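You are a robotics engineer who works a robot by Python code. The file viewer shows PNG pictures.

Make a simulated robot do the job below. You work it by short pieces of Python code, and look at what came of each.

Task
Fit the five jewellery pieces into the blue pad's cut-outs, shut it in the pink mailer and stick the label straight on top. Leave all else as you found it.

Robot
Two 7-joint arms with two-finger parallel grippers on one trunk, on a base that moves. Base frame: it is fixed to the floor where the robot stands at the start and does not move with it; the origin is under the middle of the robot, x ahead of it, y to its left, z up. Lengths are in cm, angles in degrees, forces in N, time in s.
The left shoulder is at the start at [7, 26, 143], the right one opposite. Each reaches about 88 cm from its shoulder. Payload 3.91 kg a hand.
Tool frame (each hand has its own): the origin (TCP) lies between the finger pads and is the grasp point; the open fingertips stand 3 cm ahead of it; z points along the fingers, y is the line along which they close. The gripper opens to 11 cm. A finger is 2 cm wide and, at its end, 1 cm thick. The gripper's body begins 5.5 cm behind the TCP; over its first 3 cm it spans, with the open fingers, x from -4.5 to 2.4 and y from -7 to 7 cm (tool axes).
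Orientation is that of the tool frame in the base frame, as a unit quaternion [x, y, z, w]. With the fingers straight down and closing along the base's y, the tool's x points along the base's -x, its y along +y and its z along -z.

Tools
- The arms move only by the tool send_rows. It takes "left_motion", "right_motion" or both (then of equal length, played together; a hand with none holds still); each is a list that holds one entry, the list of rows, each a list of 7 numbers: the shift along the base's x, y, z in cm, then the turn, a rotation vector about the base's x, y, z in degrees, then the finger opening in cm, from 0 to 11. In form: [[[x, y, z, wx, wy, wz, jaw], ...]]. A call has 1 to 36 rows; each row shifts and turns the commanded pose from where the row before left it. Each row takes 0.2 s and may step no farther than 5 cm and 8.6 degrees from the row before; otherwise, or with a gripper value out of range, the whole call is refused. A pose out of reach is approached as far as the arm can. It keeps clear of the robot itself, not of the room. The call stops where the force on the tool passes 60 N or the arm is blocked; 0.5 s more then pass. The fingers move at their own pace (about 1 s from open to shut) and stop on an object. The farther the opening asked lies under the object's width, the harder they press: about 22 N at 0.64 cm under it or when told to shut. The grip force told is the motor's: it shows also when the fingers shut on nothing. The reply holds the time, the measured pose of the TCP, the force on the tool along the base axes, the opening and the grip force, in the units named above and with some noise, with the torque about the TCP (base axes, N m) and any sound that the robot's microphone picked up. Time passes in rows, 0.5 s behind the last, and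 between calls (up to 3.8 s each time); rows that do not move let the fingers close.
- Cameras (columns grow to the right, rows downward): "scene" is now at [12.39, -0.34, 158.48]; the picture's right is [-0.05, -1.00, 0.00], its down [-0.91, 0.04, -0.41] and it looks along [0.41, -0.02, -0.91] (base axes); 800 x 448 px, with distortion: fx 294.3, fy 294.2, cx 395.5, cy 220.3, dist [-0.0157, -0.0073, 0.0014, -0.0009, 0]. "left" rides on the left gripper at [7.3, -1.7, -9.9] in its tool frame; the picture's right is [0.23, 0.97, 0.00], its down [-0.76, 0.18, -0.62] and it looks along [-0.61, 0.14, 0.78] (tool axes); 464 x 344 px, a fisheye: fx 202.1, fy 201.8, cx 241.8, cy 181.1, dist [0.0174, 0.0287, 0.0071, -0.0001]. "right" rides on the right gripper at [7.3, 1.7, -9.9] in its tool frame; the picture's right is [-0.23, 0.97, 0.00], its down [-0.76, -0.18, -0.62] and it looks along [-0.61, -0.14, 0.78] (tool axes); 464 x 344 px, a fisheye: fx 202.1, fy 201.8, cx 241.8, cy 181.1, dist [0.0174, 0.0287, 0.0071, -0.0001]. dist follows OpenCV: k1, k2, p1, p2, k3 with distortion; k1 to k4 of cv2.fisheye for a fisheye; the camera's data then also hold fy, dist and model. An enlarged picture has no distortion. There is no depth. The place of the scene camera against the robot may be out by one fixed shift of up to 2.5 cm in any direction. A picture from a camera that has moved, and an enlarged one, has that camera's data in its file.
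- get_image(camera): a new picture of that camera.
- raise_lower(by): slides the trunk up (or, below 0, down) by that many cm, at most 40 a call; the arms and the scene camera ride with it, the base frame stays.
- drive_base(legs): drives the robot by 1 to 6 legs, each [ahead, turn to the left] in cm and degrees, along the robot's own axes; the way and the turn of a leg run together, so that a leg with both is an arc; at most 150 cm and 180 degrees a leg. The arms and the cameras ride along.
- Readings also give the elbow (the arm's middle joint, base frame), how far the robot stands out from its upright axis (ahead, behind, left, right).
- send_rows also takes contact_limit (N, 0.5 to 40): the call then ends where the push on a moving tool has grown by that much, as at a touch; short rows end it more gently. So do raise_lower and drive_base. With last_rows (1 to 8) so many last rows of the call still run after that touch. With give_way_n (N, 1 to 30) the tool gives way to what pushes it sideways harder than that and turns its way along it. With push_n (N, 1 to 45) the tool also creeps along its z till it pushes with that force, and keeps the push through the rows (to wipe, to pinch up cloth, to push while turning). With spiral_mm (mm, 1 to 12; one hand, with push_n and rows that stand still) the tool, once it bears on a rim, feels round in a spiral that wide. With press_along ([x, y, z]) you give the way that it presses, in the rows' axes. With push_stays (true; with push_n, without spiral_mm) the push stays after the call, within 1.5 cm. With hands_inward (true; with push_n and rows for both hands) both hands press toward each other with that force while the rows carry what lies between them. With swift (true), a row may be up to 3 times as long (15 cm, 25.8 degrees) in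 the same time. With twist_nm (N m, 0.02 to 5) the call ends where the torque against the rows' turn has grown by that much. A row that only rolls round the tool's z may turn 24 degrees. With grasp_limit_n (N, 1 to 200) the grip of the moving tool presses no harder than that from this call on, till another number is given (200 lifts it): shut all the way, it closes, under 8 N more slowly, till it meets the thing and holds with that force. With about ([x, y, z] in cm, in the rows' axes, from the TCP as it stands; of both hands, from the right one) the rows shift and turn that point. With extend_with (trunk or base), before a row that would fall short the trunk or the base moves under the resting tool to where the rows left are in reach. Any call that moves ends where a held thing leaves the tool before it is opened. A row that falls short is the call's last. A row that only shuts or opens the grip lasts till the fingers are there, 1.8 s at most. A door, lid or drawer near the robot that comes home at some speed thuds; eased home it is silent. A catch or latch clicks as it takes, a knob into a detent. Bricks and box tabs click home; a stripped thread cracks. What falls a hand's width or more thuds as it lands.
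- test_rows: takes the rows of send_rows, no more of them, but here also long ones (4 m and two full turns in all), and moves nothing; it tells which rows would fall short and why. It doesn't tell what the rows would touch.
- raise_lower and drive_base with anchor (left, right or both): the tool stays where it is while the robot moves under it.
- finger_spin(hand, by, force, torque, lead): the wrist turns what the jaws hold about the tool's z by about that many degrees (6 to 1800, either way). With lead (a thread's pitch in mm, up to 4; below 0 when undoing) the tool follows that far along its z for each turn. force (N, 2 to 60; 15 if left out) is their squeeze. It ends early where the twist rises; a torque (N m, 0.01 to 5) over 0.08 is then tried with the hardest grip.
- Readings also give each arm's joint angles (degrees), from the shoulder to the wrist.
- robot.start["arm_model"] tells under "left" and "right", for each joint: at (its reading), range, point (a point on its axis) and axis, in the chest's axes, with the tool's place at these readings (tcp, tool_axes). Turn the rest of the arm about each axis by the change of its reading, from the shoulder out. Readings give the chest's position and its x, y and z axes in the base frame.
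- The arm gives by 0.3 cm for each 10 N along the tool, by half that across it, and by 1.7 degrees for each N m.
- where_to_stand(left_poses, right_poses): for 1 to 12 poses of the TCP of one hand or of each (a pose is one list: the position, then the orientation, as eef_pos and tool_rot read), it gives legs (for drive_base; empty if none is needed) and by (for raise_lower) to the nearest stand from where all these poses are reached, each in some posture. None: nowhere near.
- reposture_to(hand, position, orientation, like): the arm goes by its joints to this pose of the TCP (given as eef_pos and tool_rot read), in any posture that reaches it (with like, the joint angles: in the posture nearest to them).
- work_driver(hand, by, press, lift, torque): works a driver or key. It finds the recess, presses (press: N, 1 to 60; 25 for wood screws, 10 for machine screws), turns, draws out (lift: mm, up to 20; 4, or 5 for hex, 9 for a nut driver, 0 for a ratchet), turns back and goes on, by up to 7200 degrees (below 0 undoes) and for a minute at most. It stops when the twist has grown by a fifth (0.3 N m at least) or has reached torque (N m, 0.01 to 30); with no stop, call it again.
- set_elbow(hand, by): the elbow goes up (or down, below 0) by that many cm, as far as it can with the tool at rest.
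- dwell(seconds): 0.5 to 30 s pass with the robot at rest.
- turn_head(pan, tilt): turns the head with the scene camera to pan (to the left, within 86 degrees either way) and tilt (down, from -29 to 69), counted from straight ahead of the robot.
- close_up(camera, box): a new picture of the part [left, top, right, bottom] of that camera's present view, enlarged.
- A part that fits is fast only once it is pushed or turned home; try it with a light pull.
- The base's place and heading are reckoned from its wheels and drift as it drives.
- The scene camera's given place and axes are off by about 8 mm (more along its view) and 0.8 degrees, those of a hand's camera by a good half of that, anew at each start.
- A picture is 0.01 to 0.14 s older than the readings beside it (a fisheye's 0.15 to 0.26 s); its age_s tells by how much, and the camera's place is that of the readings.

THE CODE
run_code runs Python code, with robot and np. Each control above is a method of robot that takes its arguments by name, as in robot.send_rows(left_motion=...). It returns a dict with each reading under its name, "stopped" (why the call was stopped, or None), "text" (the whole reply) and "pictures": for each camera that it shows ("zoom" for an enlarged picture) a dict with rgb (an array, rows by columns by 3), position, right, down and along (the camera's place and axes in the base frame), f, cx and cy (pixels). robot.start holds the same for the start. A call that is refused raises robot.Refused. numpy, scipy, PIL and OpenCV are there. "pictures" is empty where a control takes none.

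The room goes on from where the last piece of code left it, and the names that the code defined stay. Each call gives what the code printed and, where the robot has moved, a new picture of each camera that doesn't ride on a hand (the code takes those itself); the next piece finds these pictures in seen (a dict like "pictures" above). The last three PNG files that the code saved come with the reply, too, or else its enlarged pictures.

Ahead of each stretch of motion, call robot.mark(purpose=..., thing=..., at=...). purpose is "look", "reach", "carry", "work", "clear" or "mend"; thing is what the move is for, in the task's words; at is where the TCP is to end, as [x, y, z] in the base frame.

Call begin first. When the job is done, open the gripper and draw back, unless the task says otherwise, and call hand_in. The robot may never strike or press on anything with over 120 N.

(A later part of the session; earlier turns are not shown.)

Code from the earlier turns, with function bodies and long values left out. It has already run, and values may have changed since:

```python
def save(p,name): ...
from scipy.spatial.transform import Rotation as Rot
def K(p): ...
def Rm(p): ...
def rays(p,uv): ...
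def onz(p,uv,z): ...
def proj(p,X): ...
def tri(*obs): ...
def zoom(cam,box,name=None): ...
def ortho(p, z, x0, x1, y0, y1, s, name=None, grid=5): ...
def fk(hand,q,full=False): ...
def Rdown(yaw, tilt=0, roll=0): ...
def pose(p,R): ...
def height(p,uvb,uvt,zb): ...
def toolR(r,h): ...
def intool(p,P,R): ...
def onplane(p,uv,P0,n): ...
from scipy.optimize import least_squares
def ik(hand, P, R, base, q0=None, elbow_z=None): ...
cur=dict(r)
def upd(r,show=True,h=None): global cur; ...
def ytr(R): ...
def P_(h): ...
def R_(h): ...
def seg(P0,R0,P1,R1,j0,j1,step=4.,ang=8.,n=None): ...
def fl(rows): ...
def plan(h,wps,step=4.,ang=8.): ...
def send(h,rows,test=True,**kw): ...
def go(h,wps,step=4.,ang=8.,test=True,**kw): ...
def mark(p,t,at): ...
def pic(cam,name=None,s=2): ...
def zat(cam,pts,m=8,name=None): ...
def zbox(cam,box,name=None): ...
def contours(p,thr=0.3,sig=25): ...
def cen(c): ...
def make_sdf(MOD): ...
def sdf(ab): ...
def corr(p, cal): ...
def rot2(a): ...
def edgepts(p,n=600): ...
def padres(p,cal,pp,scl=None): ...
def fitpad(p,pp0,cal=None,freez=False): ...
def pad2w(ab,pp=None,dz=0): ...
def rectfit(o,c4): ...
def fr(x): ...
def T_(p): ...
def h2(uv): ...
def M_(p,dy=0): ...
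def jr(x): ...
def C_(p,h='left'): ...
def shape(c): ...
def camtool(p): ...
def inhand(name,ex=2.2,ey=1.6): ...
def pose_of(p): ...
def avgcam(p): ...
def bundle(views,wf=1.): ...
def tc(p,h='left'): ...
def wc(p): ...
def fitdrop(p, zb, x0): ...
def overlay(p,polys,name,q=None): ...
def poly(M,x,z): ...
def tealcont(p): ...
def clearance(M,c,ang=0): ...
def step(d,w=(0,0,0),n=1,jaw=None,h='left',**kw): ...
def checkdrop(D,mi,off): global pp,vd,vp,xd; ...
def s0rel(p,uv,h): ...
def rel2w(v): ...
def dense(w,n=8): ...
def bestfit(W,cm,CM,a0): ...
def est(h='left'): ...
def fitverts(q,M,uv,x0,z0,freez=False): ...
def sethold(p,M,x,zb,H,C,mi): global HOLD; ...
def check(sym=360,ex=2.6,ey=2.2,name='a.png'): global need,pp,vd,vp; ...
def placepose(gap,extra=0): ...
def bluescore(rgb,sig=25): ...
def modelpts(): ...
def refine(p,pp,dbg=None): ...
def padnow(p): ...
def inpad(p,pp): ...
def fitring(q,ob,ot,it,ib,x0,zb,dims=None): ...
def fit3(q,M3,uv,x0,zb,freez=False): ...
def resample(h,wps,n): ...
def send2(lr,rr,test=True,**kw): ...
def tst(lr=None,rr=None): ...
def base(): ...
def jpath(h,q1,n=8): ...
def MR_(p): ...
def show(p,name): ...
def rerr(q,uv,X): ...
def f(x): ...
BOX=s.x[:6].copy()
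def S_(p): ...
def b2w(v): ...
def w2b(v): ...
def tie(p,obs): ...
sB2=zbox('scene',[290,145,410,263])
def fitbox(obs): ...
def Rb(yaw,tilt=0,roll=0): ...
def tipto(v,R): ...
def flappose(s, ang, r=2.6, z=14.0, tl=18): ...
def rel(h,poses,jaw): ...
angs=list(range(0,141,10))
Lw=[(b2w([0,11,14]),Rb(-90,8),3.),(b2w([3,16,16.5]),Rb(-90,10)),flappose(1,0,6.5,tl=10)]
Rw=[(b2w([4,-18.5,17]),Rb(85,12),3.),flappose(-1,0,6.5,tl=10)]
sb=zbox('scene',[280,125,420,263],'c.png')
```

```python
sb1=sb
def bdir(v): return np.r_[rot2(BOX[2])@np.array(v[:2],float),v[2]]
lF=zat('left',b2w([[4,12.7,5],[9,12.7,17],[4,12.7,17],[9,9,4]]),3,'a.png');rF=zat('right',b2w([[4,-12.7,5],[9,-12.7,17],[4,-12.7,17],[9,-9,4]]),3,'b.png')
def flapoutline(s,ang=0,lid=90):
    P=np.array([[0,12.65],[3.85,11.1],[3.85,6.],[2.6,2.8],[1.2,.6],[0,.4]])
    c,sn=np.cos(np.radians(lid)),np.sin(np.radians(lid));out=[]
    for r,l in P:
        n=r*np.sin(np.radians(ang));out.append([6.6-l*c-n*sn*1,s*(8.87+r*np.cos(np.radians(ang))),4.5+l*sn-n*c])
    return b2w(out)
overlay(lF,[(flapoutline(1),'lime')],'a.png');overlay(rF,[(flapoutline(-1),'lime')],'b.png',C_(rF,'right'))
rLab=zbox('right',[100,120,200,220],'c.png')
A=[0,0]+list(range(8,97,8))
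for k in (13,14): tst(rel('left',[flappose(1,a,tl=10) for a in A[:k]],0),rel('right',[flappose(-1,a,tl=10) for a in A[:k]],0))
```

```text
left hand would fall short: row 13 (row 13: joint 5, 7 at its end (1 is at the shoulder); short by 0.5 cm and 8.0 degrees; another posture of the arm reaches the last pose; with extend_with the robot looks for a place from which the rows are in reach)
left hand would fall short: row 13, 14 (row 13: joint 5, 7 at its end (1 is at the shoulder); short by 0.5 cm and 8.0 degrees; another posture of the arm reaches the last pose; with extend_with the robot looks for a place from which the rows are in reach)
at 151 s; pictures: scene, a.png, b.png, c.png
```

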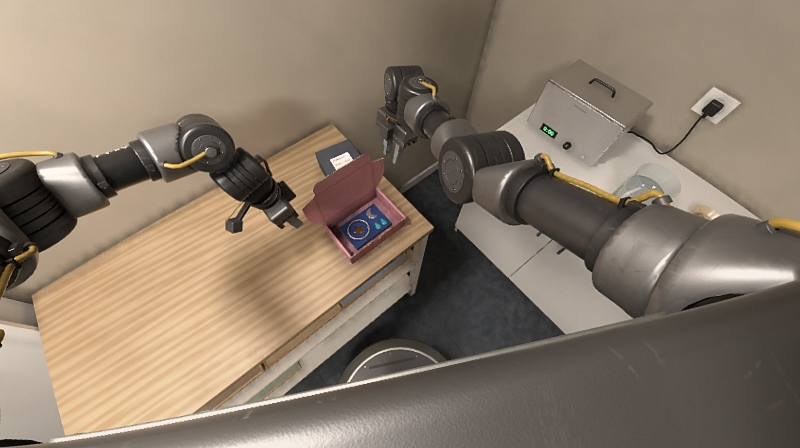

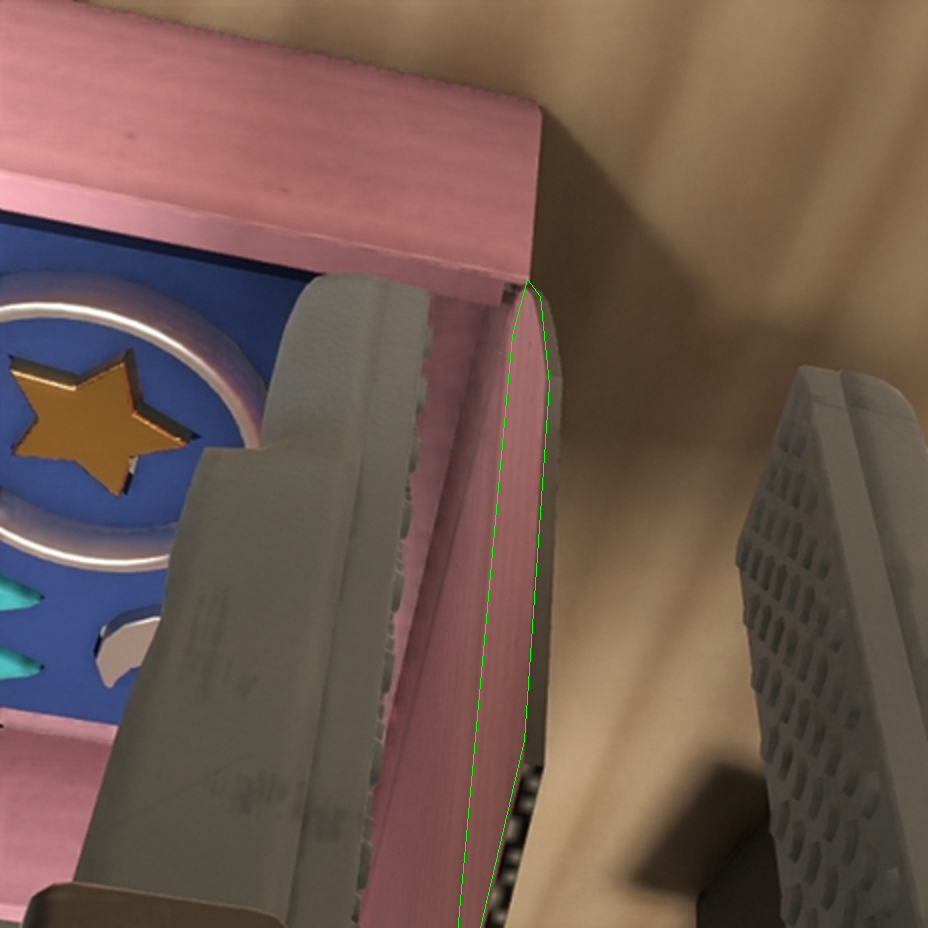

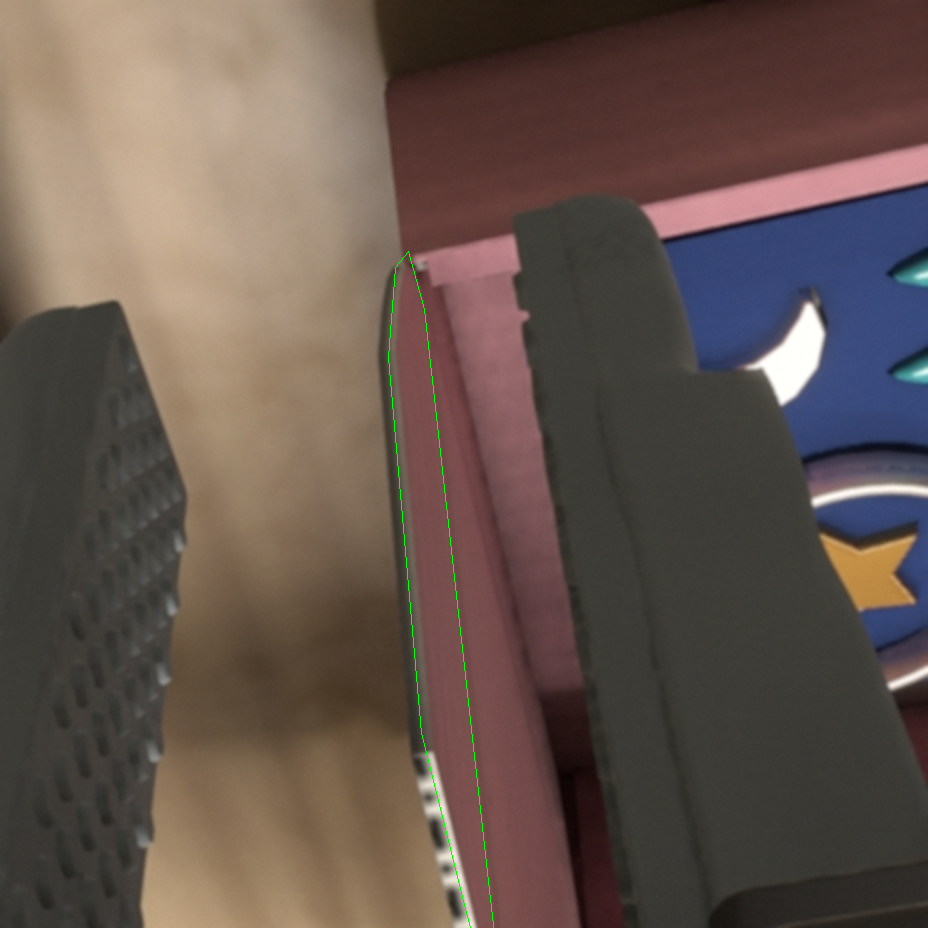

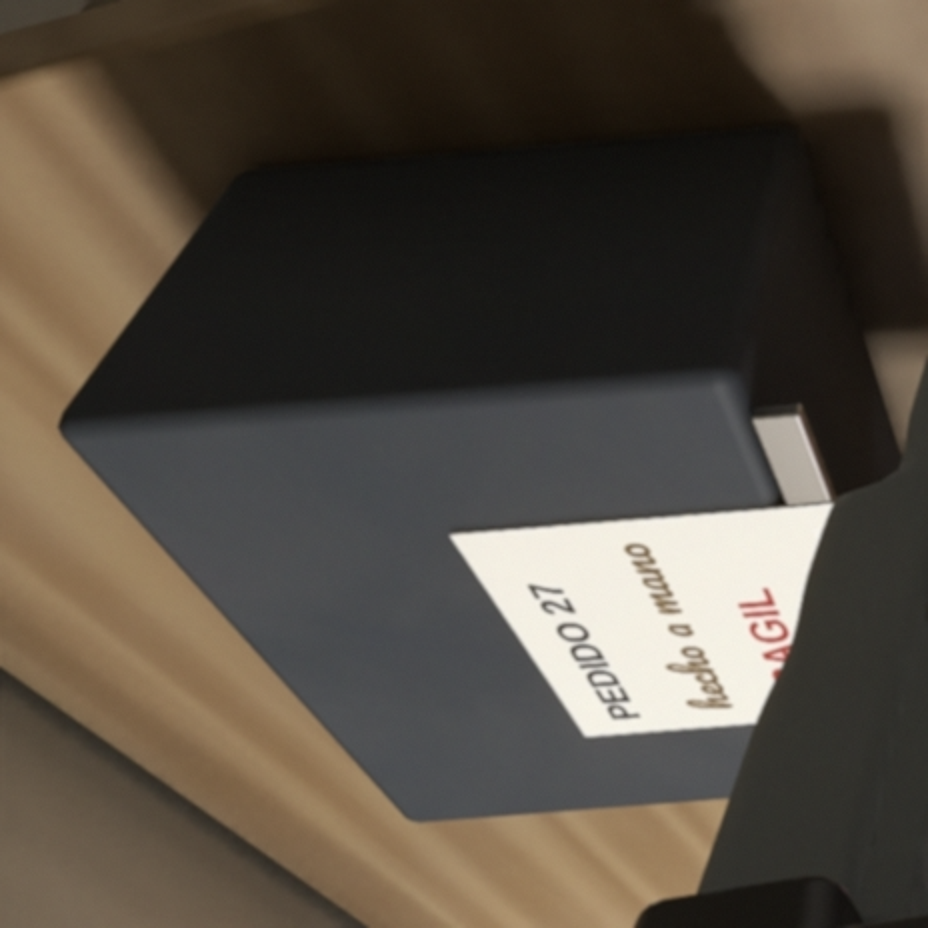

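```python
def flappose(s,ang,r=2.6,z=14.,tl=10,yang=None):
    d=np.array([-np.sin(np.radians(ang)),s*np.cos(np.radians(ang))]);R=Rb(-s*90+s*(ang if yang is None else yang),tl)
    return tipto([*(np.array([6.63,s*8.87])+r*d),z],R),R
send2(resample('left',[flappose(1,0)+(2.,)],3)+[[0]*6+[.5]],resample('right',[flappose(-1,0)+(2.,)],3)+[[0]*6+[0]],grasp_limit_n=12)
sb=zbox('scene',[280,125,420,263],'a.png')
mark('work',"pink mailer's side flaps",flappose(1,78)[0])
A=np.linspace(0,78,14)[1:]
send2(rel('left',[flappose(1,a) for a in A],.5)+[[0]*6+[.5]]*2,rel('right',[flappose(-1,a) for a in A],0)+[[0]*7]*2)
print(cur['left_torque'],cur['right_torque'])
sb=zbox('scene',[280,125,420,263],'b.png');PLx=pic('left','c.png')
```

```text
left pos [52.31, 17.77, 96.86] ytr [-84.9   9.8  -0.2] F [-0.1, -0.3, -0.5] w 1.09 gf 0.0 q [67.2, 23.7, -91.5, 83.4, -66.2, -18.4, 83.3] elb [50.04, 44.92, 128.86]
right pos [54.36, -6.06, 96.77] ytr [95.  10.3  0.1] F [-1.0, -0.3, 0.2] w 0.11 gf 11.0 q [48.8, -15.0, 0.0, 35.5, 2.4, -88.5, -109.7] elb [24.65, -3.42, 121.18]
 t 154.3 base [-1.88, 26.27, -24.2] chest [-2.12, 26.27, 142.88] stopped None
   left joints allow a turn about the tool's z of : [280.0, -100.0]
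   right joints allow a turn about the tool's z of : [320.0, -100.0]
left pos [49.6, 15.25, 96.97] ytr [-7.6 10.   0.1] F [-0.9, 0.7, -0.4] w 0.56 gf 0.4 q [64.2, 13.6, -87.4, 82.4, -81.2, -34.2, 172.4] elb [48.17, 39.12, 126.95]
right pos [51.15, -3.9, 96.99] ytr [16.7 10.1 -0.2] F [-0.3, -2.2, -0.1] w 0.12 gf 11.5 q [37.7, -8.7, -8.0, 58.4, -54.6, -86.4, 25.6] elb [19.59, -5.15, 115.19]
 t 158.9 base [-1.88, 26.27, -24.2] chest [-2.09, 26.25, 142.92] stopped None
   left_mean force : [-0.03, 1.06, -0.1]
   right_mean force : [0.17, -1.3, -1.01]
   left joints allow a turn about the tool's z of : [360.0, 0.0]
   right joints allow a turn about the tool's z of : [130.0, -300.0]
[0.03, 0.02, 0.0] [0.04, 0.02, -0.03]
at 159 s; pictures: scene, a.png, b.png, c.png
```

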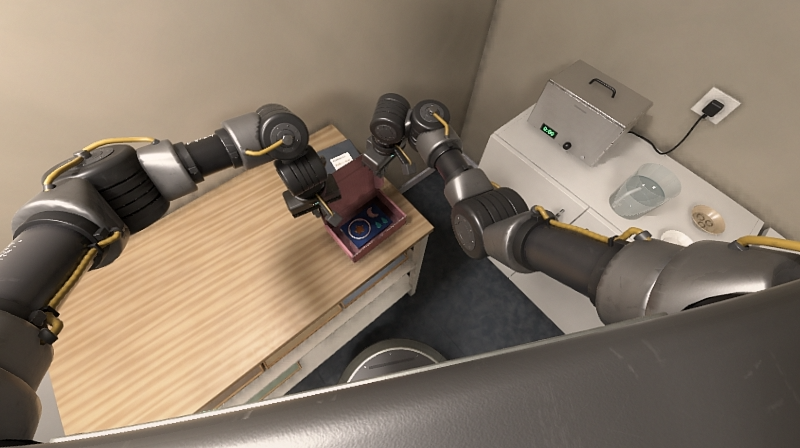

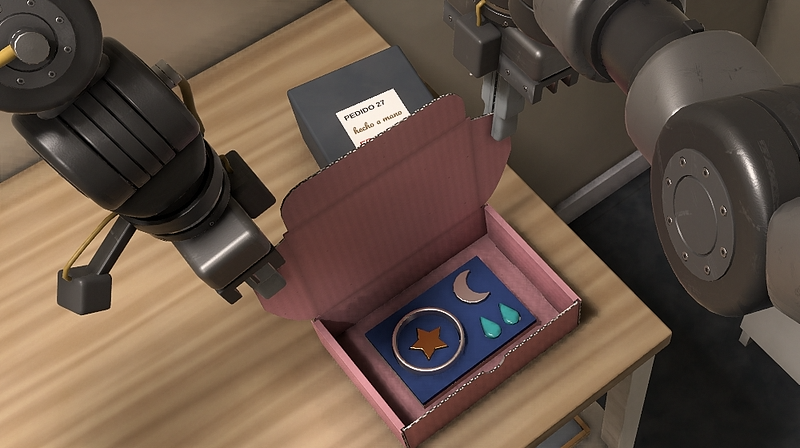

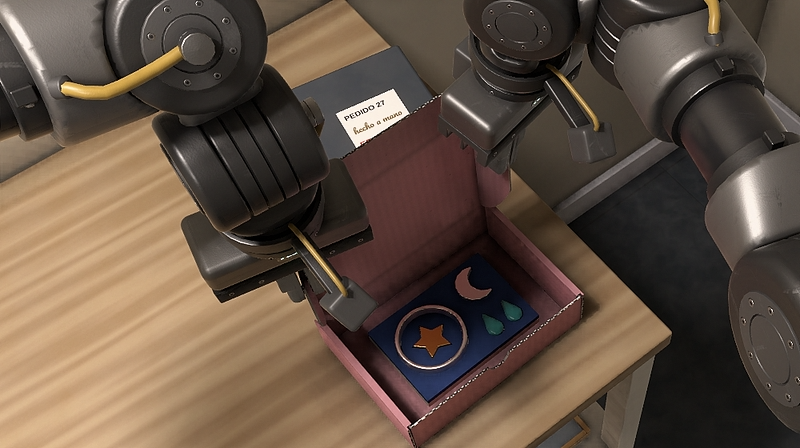

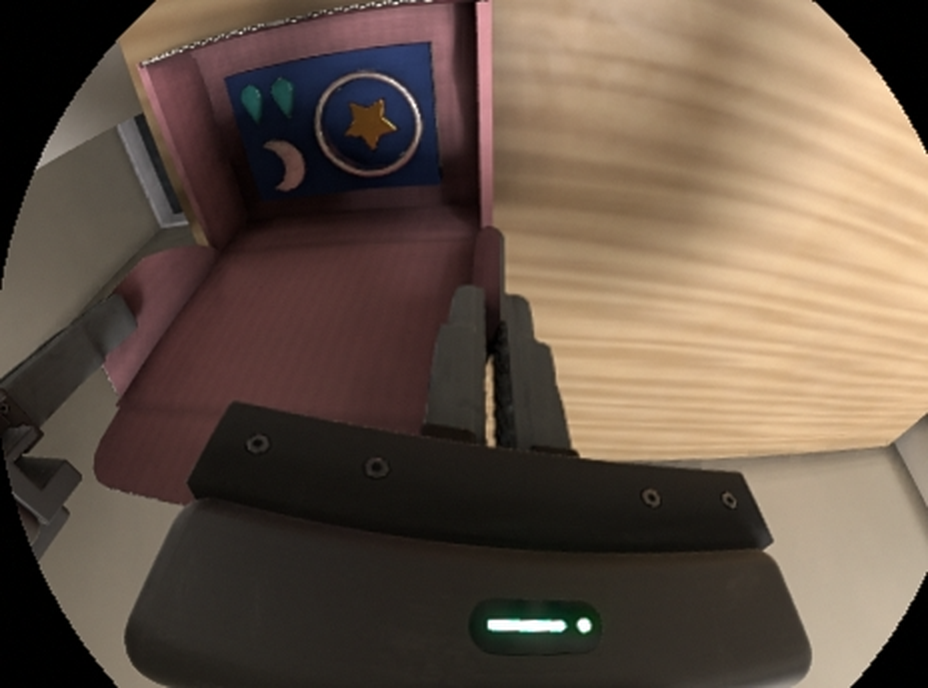

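```python
def pushpose(ang,w,r=2.9,y0=77,z=14.,tl=10,s=1):
    u=lambda a:np.array([-np.sin(np.radians(a)),s*np.cos(np.radians(a))])
    c=np.array([6.63,s*8.87])+r*u(ang)+.955*u(y0)+(w/2-.1)*u(y0+90);R=Rb(-s*90+s*y0,tl)
    return tipto([*c,z],R),R
PS=[pushpose(a,1.8,r) for a,r in ((82,1.9),(90,2.2),(100,2.5),(110,2.7),(120,2.8),(130,2.9))]
send('left',rel('left',PS,1.8)+[[0]*6+[1.8]]*3)
PLx=pic('left','a.png');sb=zbox('scene',[280,125,420,263],'b.png')
```

```text
left pos [48.92, 12.13, 96.93] ytr [-7.9  9.8 -0. ] F [-0.6, 1.7, -0.9] w 1.81 gf 0.7 q [65.9, 8.7, -89.7, 77.5, -79.8, -32.2, 172.4] elb [47.71, 35.6, 127.38]
 t 160.8 base [-1.88, 26.27, -24.2] chest [-2.22, 26.28, 142.77] stopped None
   left_mean force : [-0.78, 3.04, -0.52]
   right_mean force : [0.72, -3.57, -0.6]
   left joints allow a turn about the tool's z of : [360.0, 0.0]
at 161 s; pictures: scene, a.png, b.png
```

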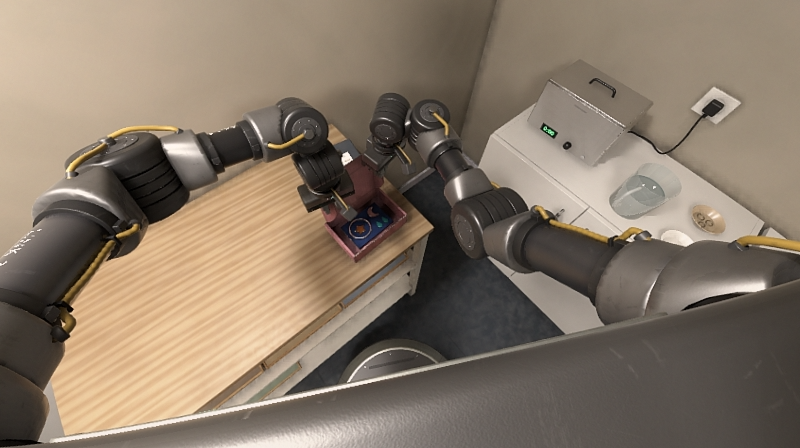

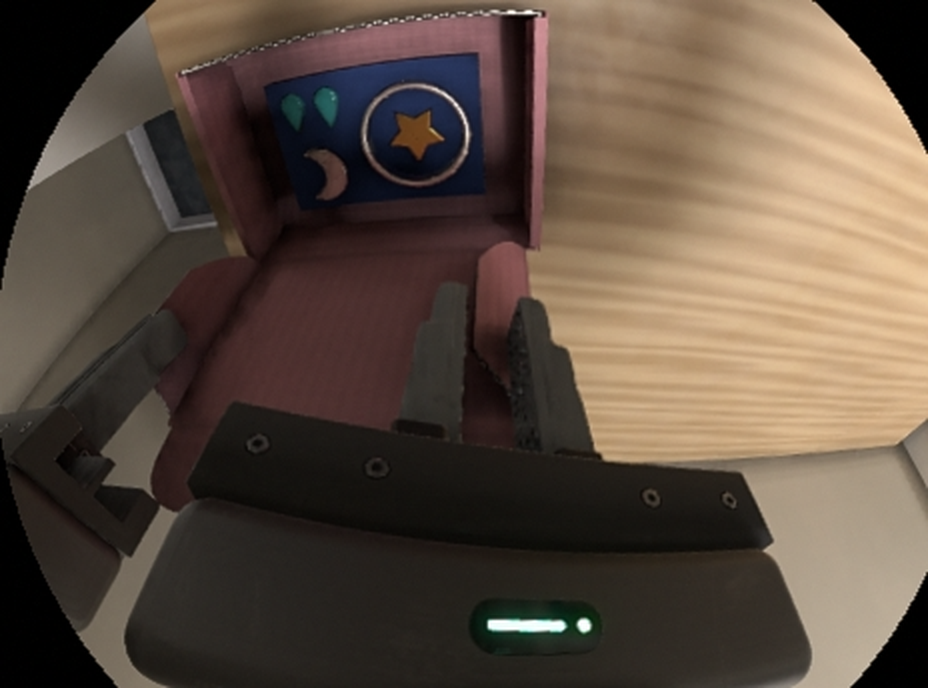

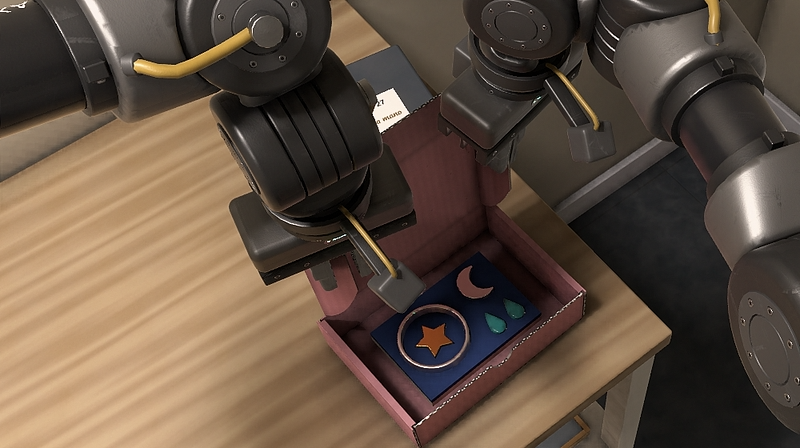

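```python
l1=zbox('left',[215,100,300,200],'a.png');l1w=pic('left');l1w['P']=P_('left');l1w['R']=R_('left')
send('left',[[*bdir([0,.6,0]),0,0,0,4.]]*2+[[0]*6+[4.]]*3,test=False)
l2=zbox('left',[215,100,300,200],'b.png');l2w=pic('left','c.png');l2w['P']=P_('left');l2w['R']=R_('left')
```

```text
left pos [49.0, 13.22, 96.9] ytr [-7.8 10.2 -0.1] F [1.1, 0.1, 0.1] w 4.03 gf 0.4 q [64.4, 10.7, -87.9, 80.1, -81.0, -34.4, 172.6] elb [47.59, 36.98, 126.51]
 t 161.9 base [-1.88, 26.27, -24.2] chest [-2.12, 26.25, 142.94] stopped None
   left_mean force : [0.19, 0.51, 0.47]
   right_mean force : [-0.32, -0.33, -0.92]
   left joints allow a turn about the tool's z of : [360.0, 0.0]
at 162 s; pictures: scene, a.png, b.png, c.png
```

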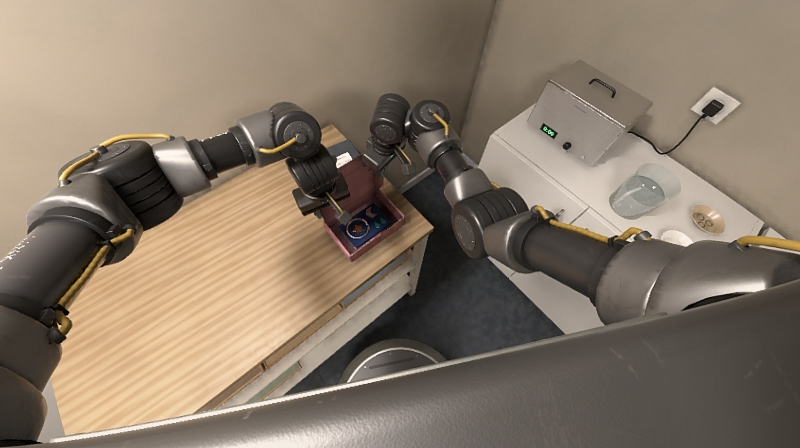

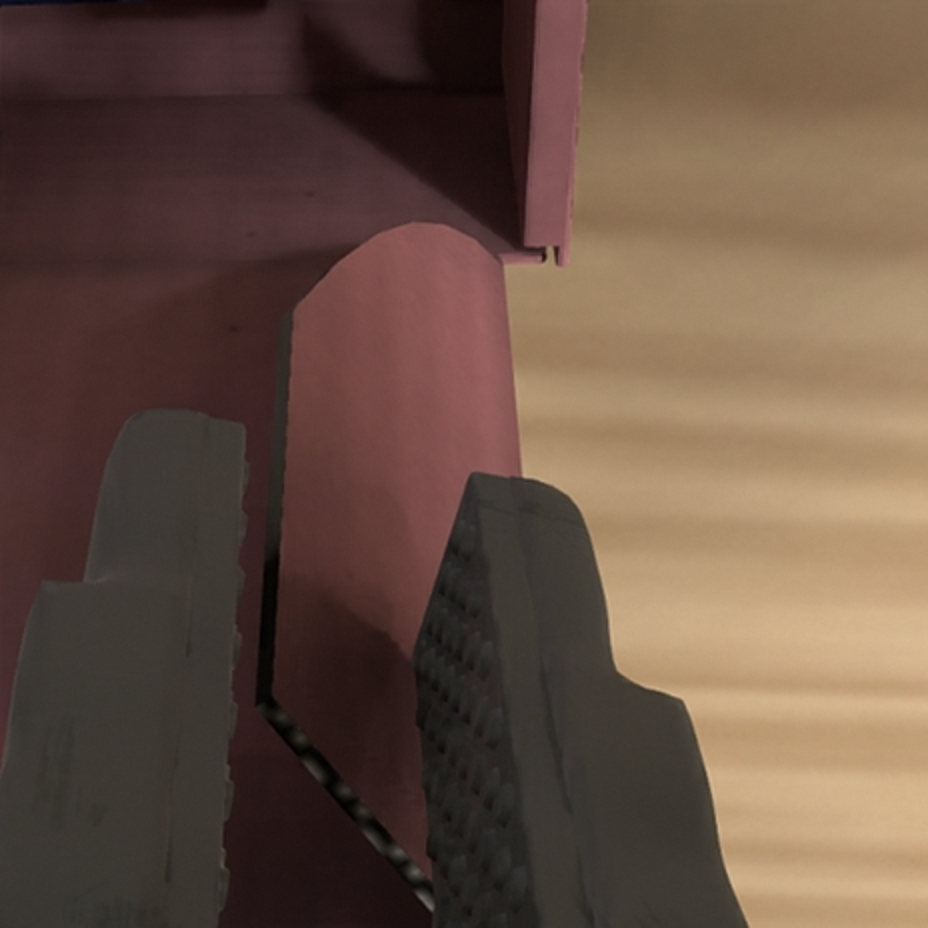

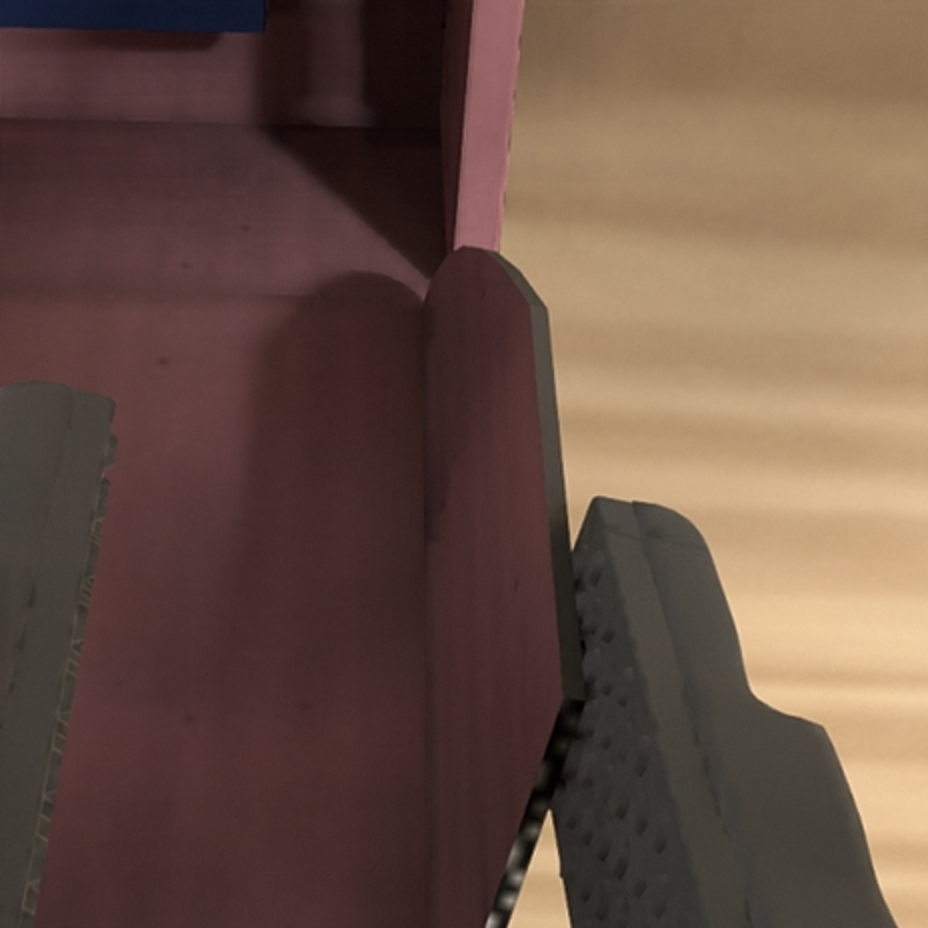

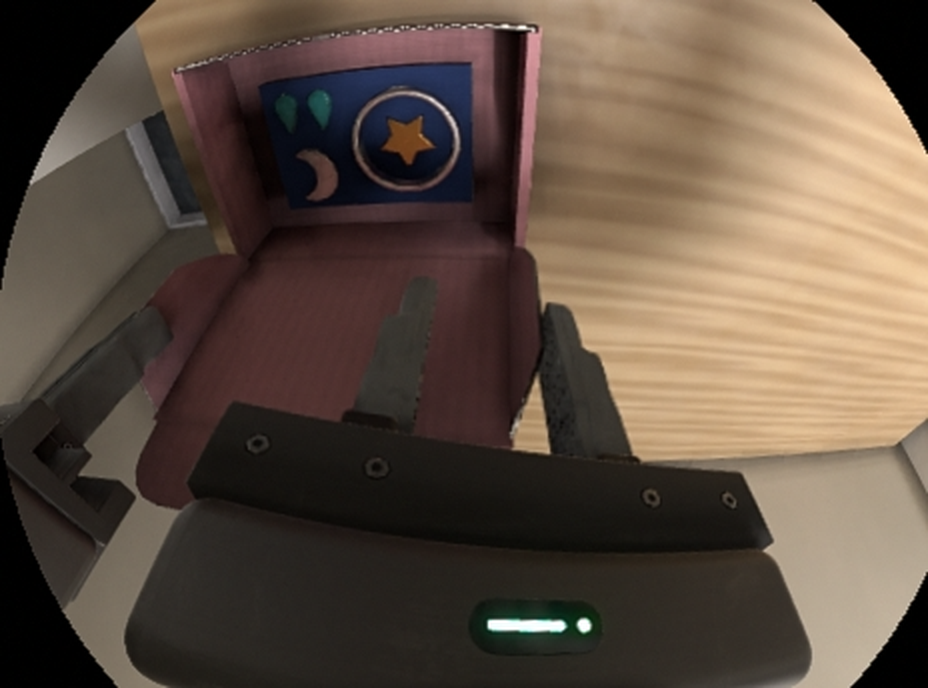

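```python
send('left',[[0]*6+[7.5]]*3,test=False)
l3=zbox('left',[225,100,320,210],'b.png');l3w=pic('left','c.png');l3w['P']=P_('left');l3w['R']=R_('left')
```

```text
left pos [48.87, 13.39, 96.88] ytr [-7.8 10.2 -0.1] F [-0.5, 0.4, -0.7] w 7.51 gf 0.1 q [64.4, 10.8, -87.9, 80.2, -81.0, -34.4, 172.7] elb [47.6, 37.16, 126.36]
 t 163.1 base [-1.88, 26.27, -24.2] chest [-2.12, 26.27, 142.94] stopped None
   left_mean force : [0.23, 0.12, 0.3]
   right_mean force : [-0.08, -0.22, -0.91]
   left joints allow a turn about the tool's z of : [360.0, 0.0]
at 163 s; pictures: scene, b.png, c.png
```

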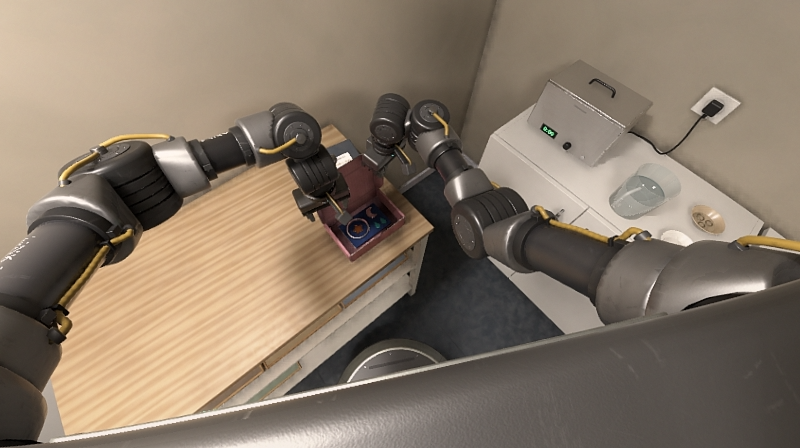

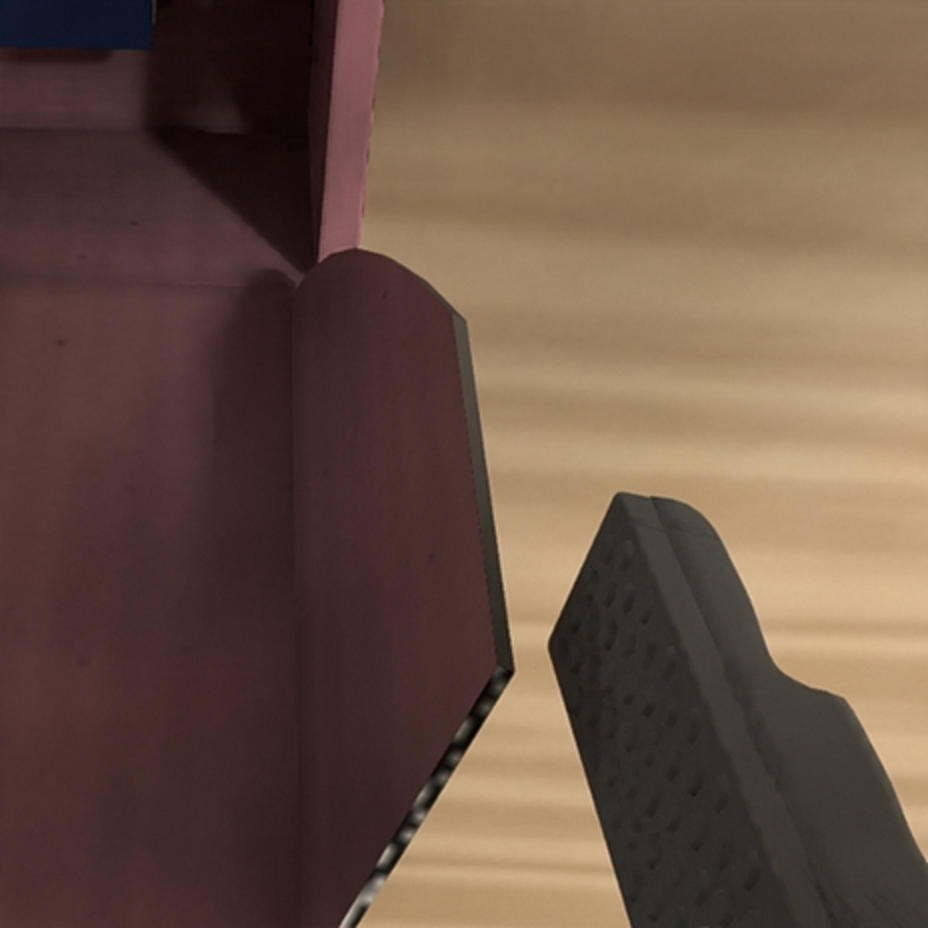

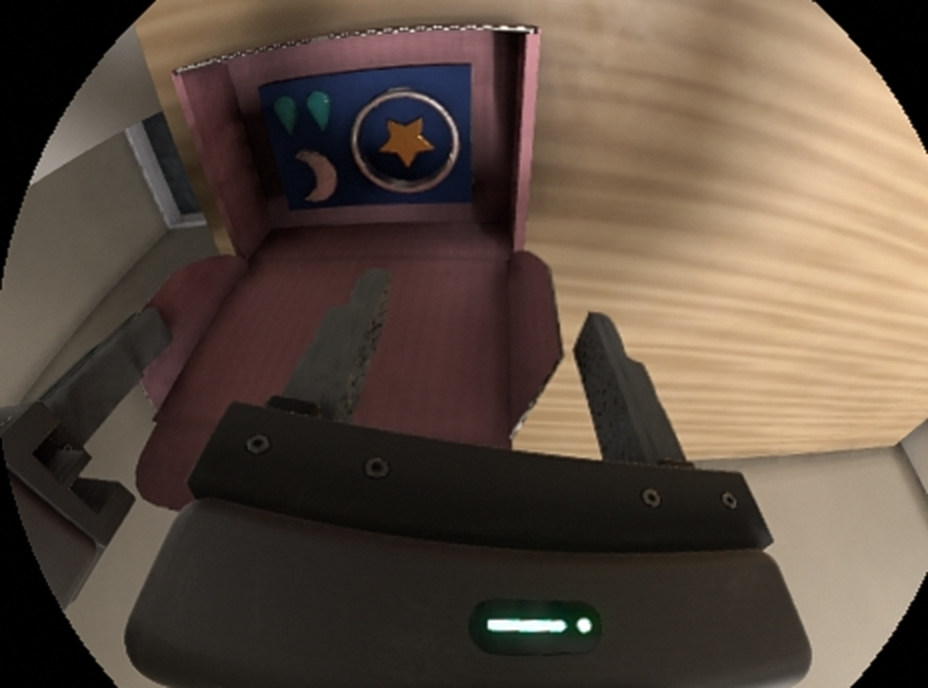

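```python
def lidpt(l,b,n,lid,bx):
    c,sn=np.cos(np.radians(lid)),np.sin(np.radians(lid))
    v=np.array([6.63-l*c+(-n)*sn*1,b,4.5+l*sn-n*c]);return np.r_[bx[:2]+rot2(bx[2])@v[:2],80+v[2]]
def flappt(s,r,l,ang,lid,bx): return lidpt(l,s*(8.87+r*np.cos(np.radians(ang))),r*np.sin(np.radians(ang)),lid,bx)
for w_,z_,cs4,tp,cn in ((l1w,l1,[(547,11),(179,74),(540,251)],(264,705),(287,315)),(l2w,l2,[(541,26),(172,70)],(574,700),(539,306)),(l3w,l3,[(541,28),(173,71)],(505,670),(461,320))):
    def f(x):
        out=[rerr(wc(w_),h2(uv),np.r_[x[:2]+rot2(x[2])@[k[0]*6.8,k[1]*9.78],84.55]) for uv,k in zip(cs4,[(-1,1),(-1,-1),(1,1)])]
        out+=[rerr(wc(z_),h2(tp),flappt(1,3.85,11.2,x[3],x[4],x)),rerr(wc(z_),h2(cn),flappt(1,3.85,x[5],x[3],x[4],x))]
        return np.concatenate(out)
    s=least_squares(f,np.r_[BOX[:3],90,90,6]);print(s.x,abs(s.fun).max())
# flap's lower edge from the flat state
q=S_(sB2);bx=np.array([46.85,5.22,4.48]);n_=np.r_[rot2(bx[2])@[1,0],0]
X=onplane(q,h2([(600,597),(580,599),(555,597),(525,592),(488,578),(441,495),(530,410),(528,400),(541,396),(525,345),(530,320),(555,292),(905,75),(932,72),(950,88),(961,128)]),lidpt(0,0,0,90,bx),n_)
print(np.c_[(X[:,:2]-bx[:2])@rot2(bx[2]),X[:,2]-84.5])
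```

```text
[ 46.88   4.69   7.28 129.73  91.07   5.66] 0.028411653041356733
[47.2   5.15  4.29 75.46 90.55  5.64] 0.047015338755997504
[47.14  5.37  4.19 63.66 90.58  5.69] 0.026897812165026735
[[ 6.63  9.51  0.14]
 [ 6.63 10.2   0.81]
 [ 6.63 10.97  1.9 ]
 [ 6.63 11.83  3.31]
 [ 6.63 12.71  5.4 ]
 [ 6.63 12.72 11.09]
 [ 6.63  8.94 12.47]
 [ 6.63  8.87 12.99]
 [ 6.63  8.43 12.8 ]
 [ 6.63  8.23 15.53]
 [ 6.63  7.77 16.47]
 [ 6.63  6.71 17.01]
 [ 6.63 -6.73 17.2 ]
 [ 6.63 -7.75 16.6 ]
 [ 6.63 -8.36 15.35]
 [ 6.63 -8.6  13.11]]
at 163 s; pictures: none, as the robot has not moved
```

```python
BOX[:3]=[47.1,5.37,4.25]
def about(P,R,c,axis,deg):
    Q=Rot.from_rotvec(np.radians(deg)*np.asarray(axis,float));return c+Q.apply(P-c),Q*R
cR=b2w([6.63,-8.87,14])
OP=7.5
def tuckpush(th,r=3.5,b=2.5):
    # front edge of the rear finger's end follows the arc
    t=np.radians(th);n=r*np.sin(t)-.1*np.cos(t);z=17.45+r*np.cos(t)+.1*np.sin(t)
    if th>90:
        r2=r-.7;n=r2*np.sin(t)+.7-.3*np.cos(t);z=17.45+r2*np.cos(t)+.1
    R=Rb(-90,5);return tipto([6.63-n-OP/2,b,z],R),R
P0,R0_=tuckpush(0)
Lw=[(P_('left')+bdir([-2.5,0,5]),Rb(-25,8)),(b2w([1,5.5,26.5]),Rb(-65,6)),(P0+bdir([.6,0,2.2]),R0_),(P0+bdir([.4,0,0]),)]
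Rw=[about(P_('right'),R_('right'),cR,[0,0,1],d) for d in (8,16,24,32)]
lr=resample('left',Lw,14);rr=resample('right',Rw,14)
tst(lr,rr)
mark('reach',"pink mailer's tuck flap",P0)
send2(lr+[[0]*6+[OP]],rr+[[0]*7])
PLx=pic('left','a.png');sb=zbox('scene',[280,105,420,263],'b.png');PRy=pic('right','c.png')
```

```text
every row is in reach
left pos [50.29, 8.09, 103.88] ytr [-86.    4.9  -0. ] F [0.4, 0.0, 0.3] w 7.51 gf 0.0 q [86.2, 4.9, -111.3, 77.2, -63.3, 0.2, 101.2] elb [49.42, 32.12, 139.23]
right pos [52.0, -5.39, 97.07] ytr [48.7  9.8 -0. ] F [0.8, -0.8, -0.5] w 0.12 gf 11.0 q [47.4, -5.7, -10.0, 41.7, -65.9, -76.7, 4.2] elb [22.55, -8.8, 119.61]
 t 166.6 base [-1.88, 26.27, -24.2] chest [-2.06, 26.2, 142.79] stopped None
   left joints allow a turn about the tool's z of : [290.0, -80.0]
   right joints allow a turn about the tool's z of : [170.0, -260.0]
at 167 s; pictures: scene, a.png, b.png, c.png
```

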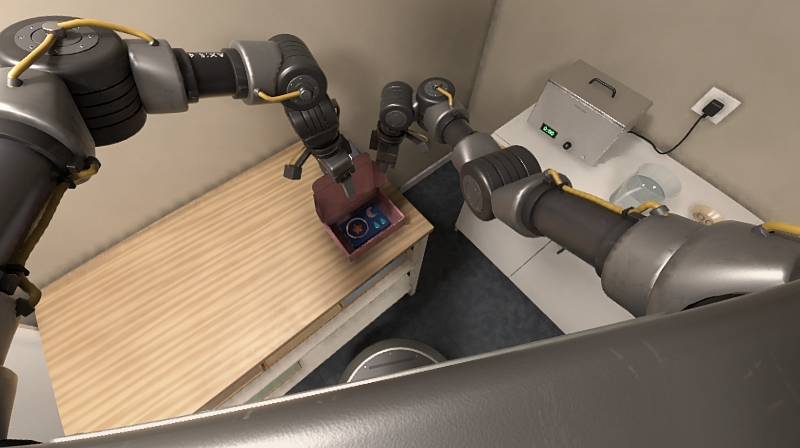

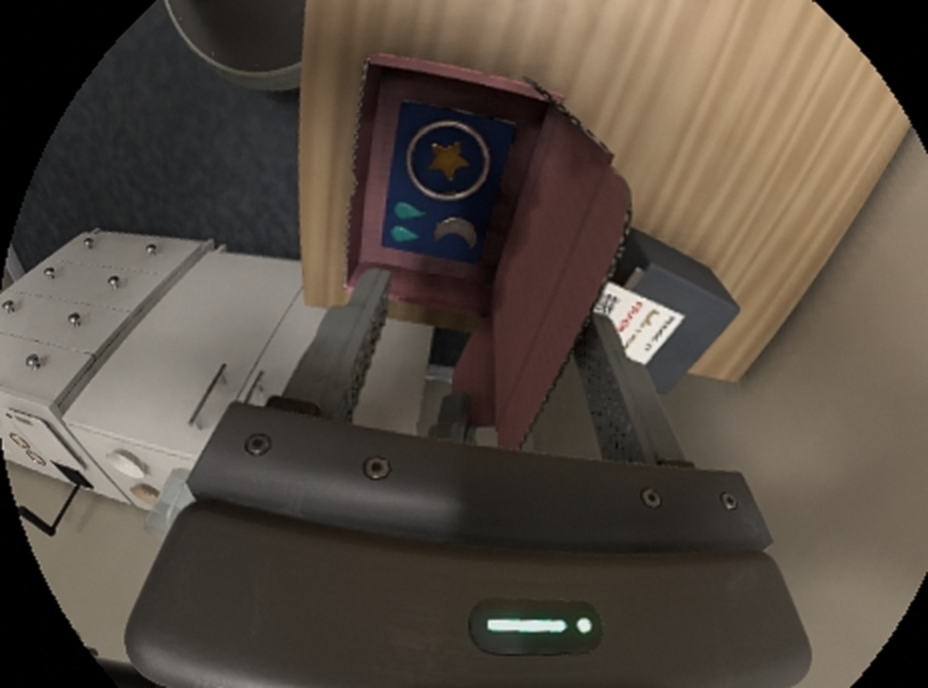

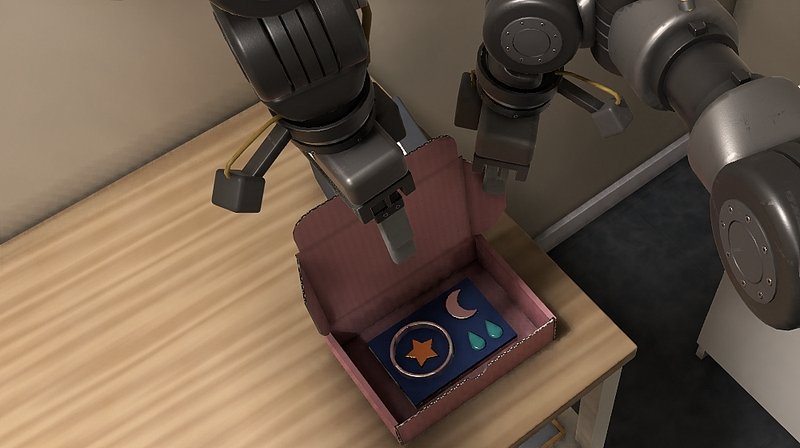

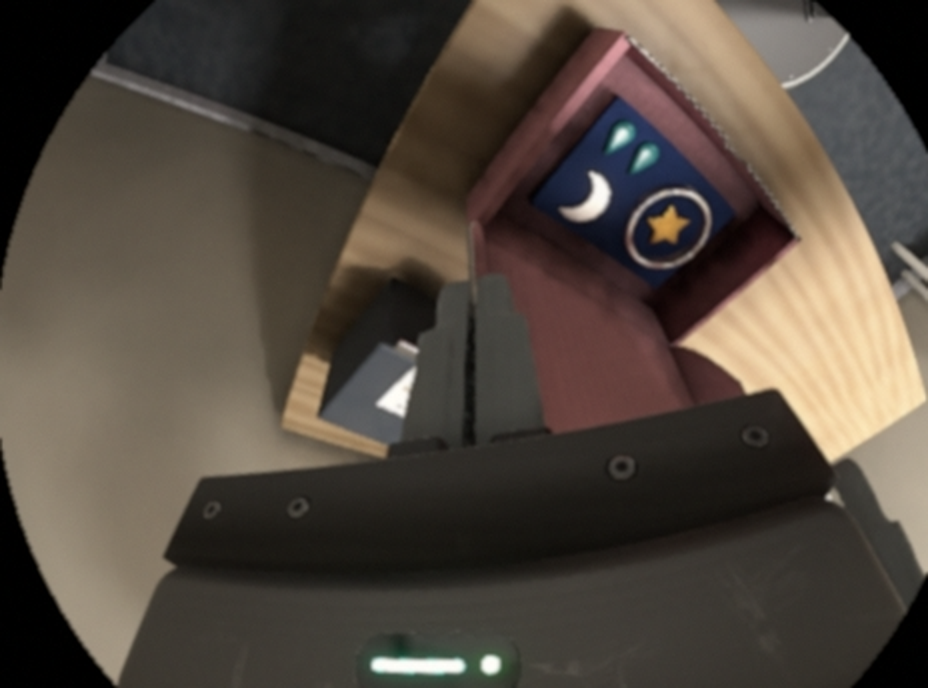

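```python
lLab=zbox('left',[285,105,375,200])
mark('work',"pink mailer's tuck flap",tuckpush(125)[0])
send('left',rel('left',[tuckpush(t,r) for t,r in ((0,3.5),(10,3.47),(20,3.44),(30,3.4),(40,3.36),(50,3.33),(60,3.3),(70,3.3))],OP)+[[0]*6+[OP]]*2,contact_limit=8)
PLx=pic('left','a.png');sb=zbox('scene',[280,105,420,263],'b.png')
```

```text
left pos [46.74, 8.21, 101.83] ytr [-85.5   4.8   0.1] F [0.6, -0.6, 0.4] w 7.53 gf 0.4 q [83.8, 4.1, -112.4, 82.0, -61.9, -4.5, 106.7] elb [49.15, 31.8, 137.95]
 t 169.0 base [-1.88, 26.27, -24.2] chest [-2.16, 26.32, 143.07] stopped None
   left_mean force : [1.01, 0.49, -0.04]
   right_mean force : [-1.11, -0.05, -1.88]
   left joints allow a turn about the tool's z of : [290.0, -70.0]
at 169 s; pictures: scene, a.png, b.png
```

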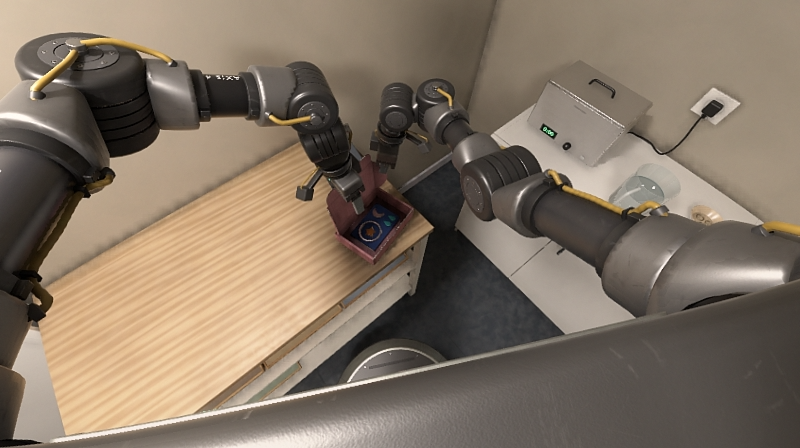

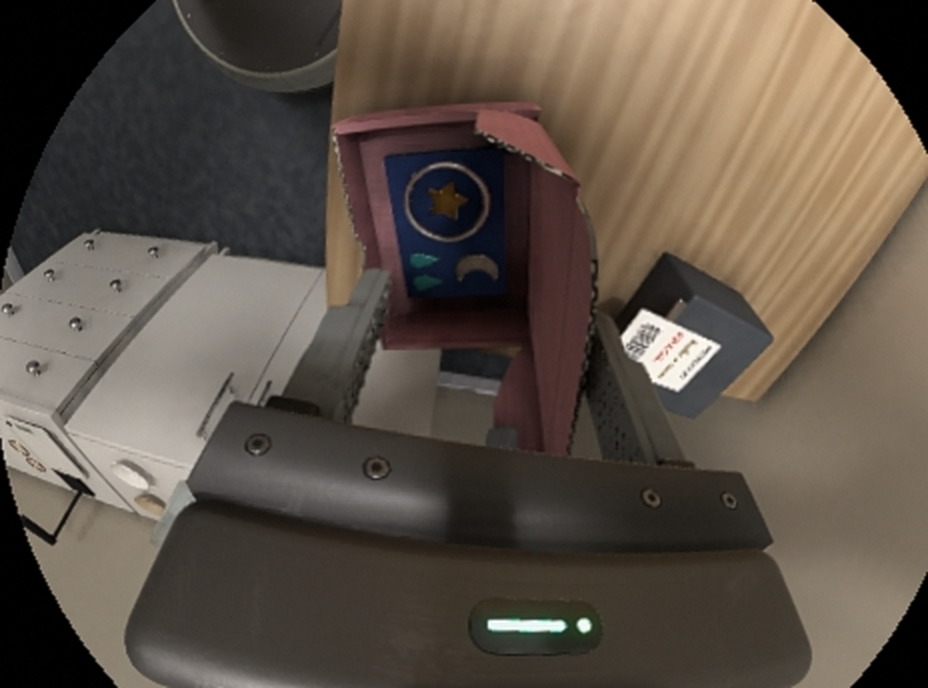

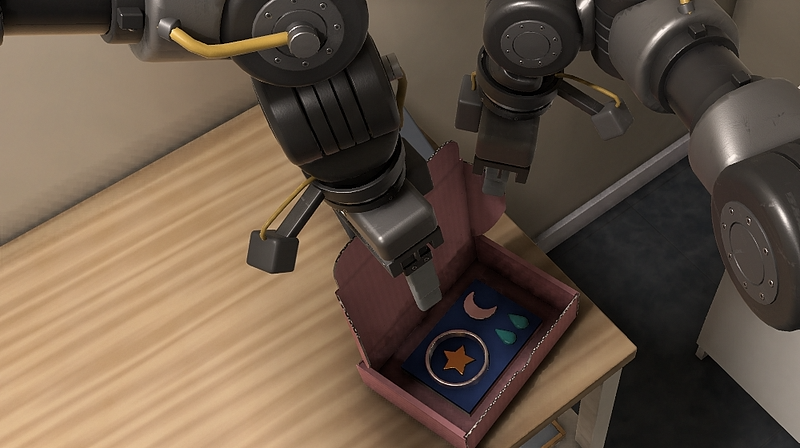

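```python
lw=zbox('left',[160,40,310,235],'a.png');rw=zbox('right',[220,0,410,200],'b.png');sb=zbox('scene',[300,135,435,275]);show(sb,'c.png')
```

```text
at 169 s; pictures: a.png, b.png, c.png
```

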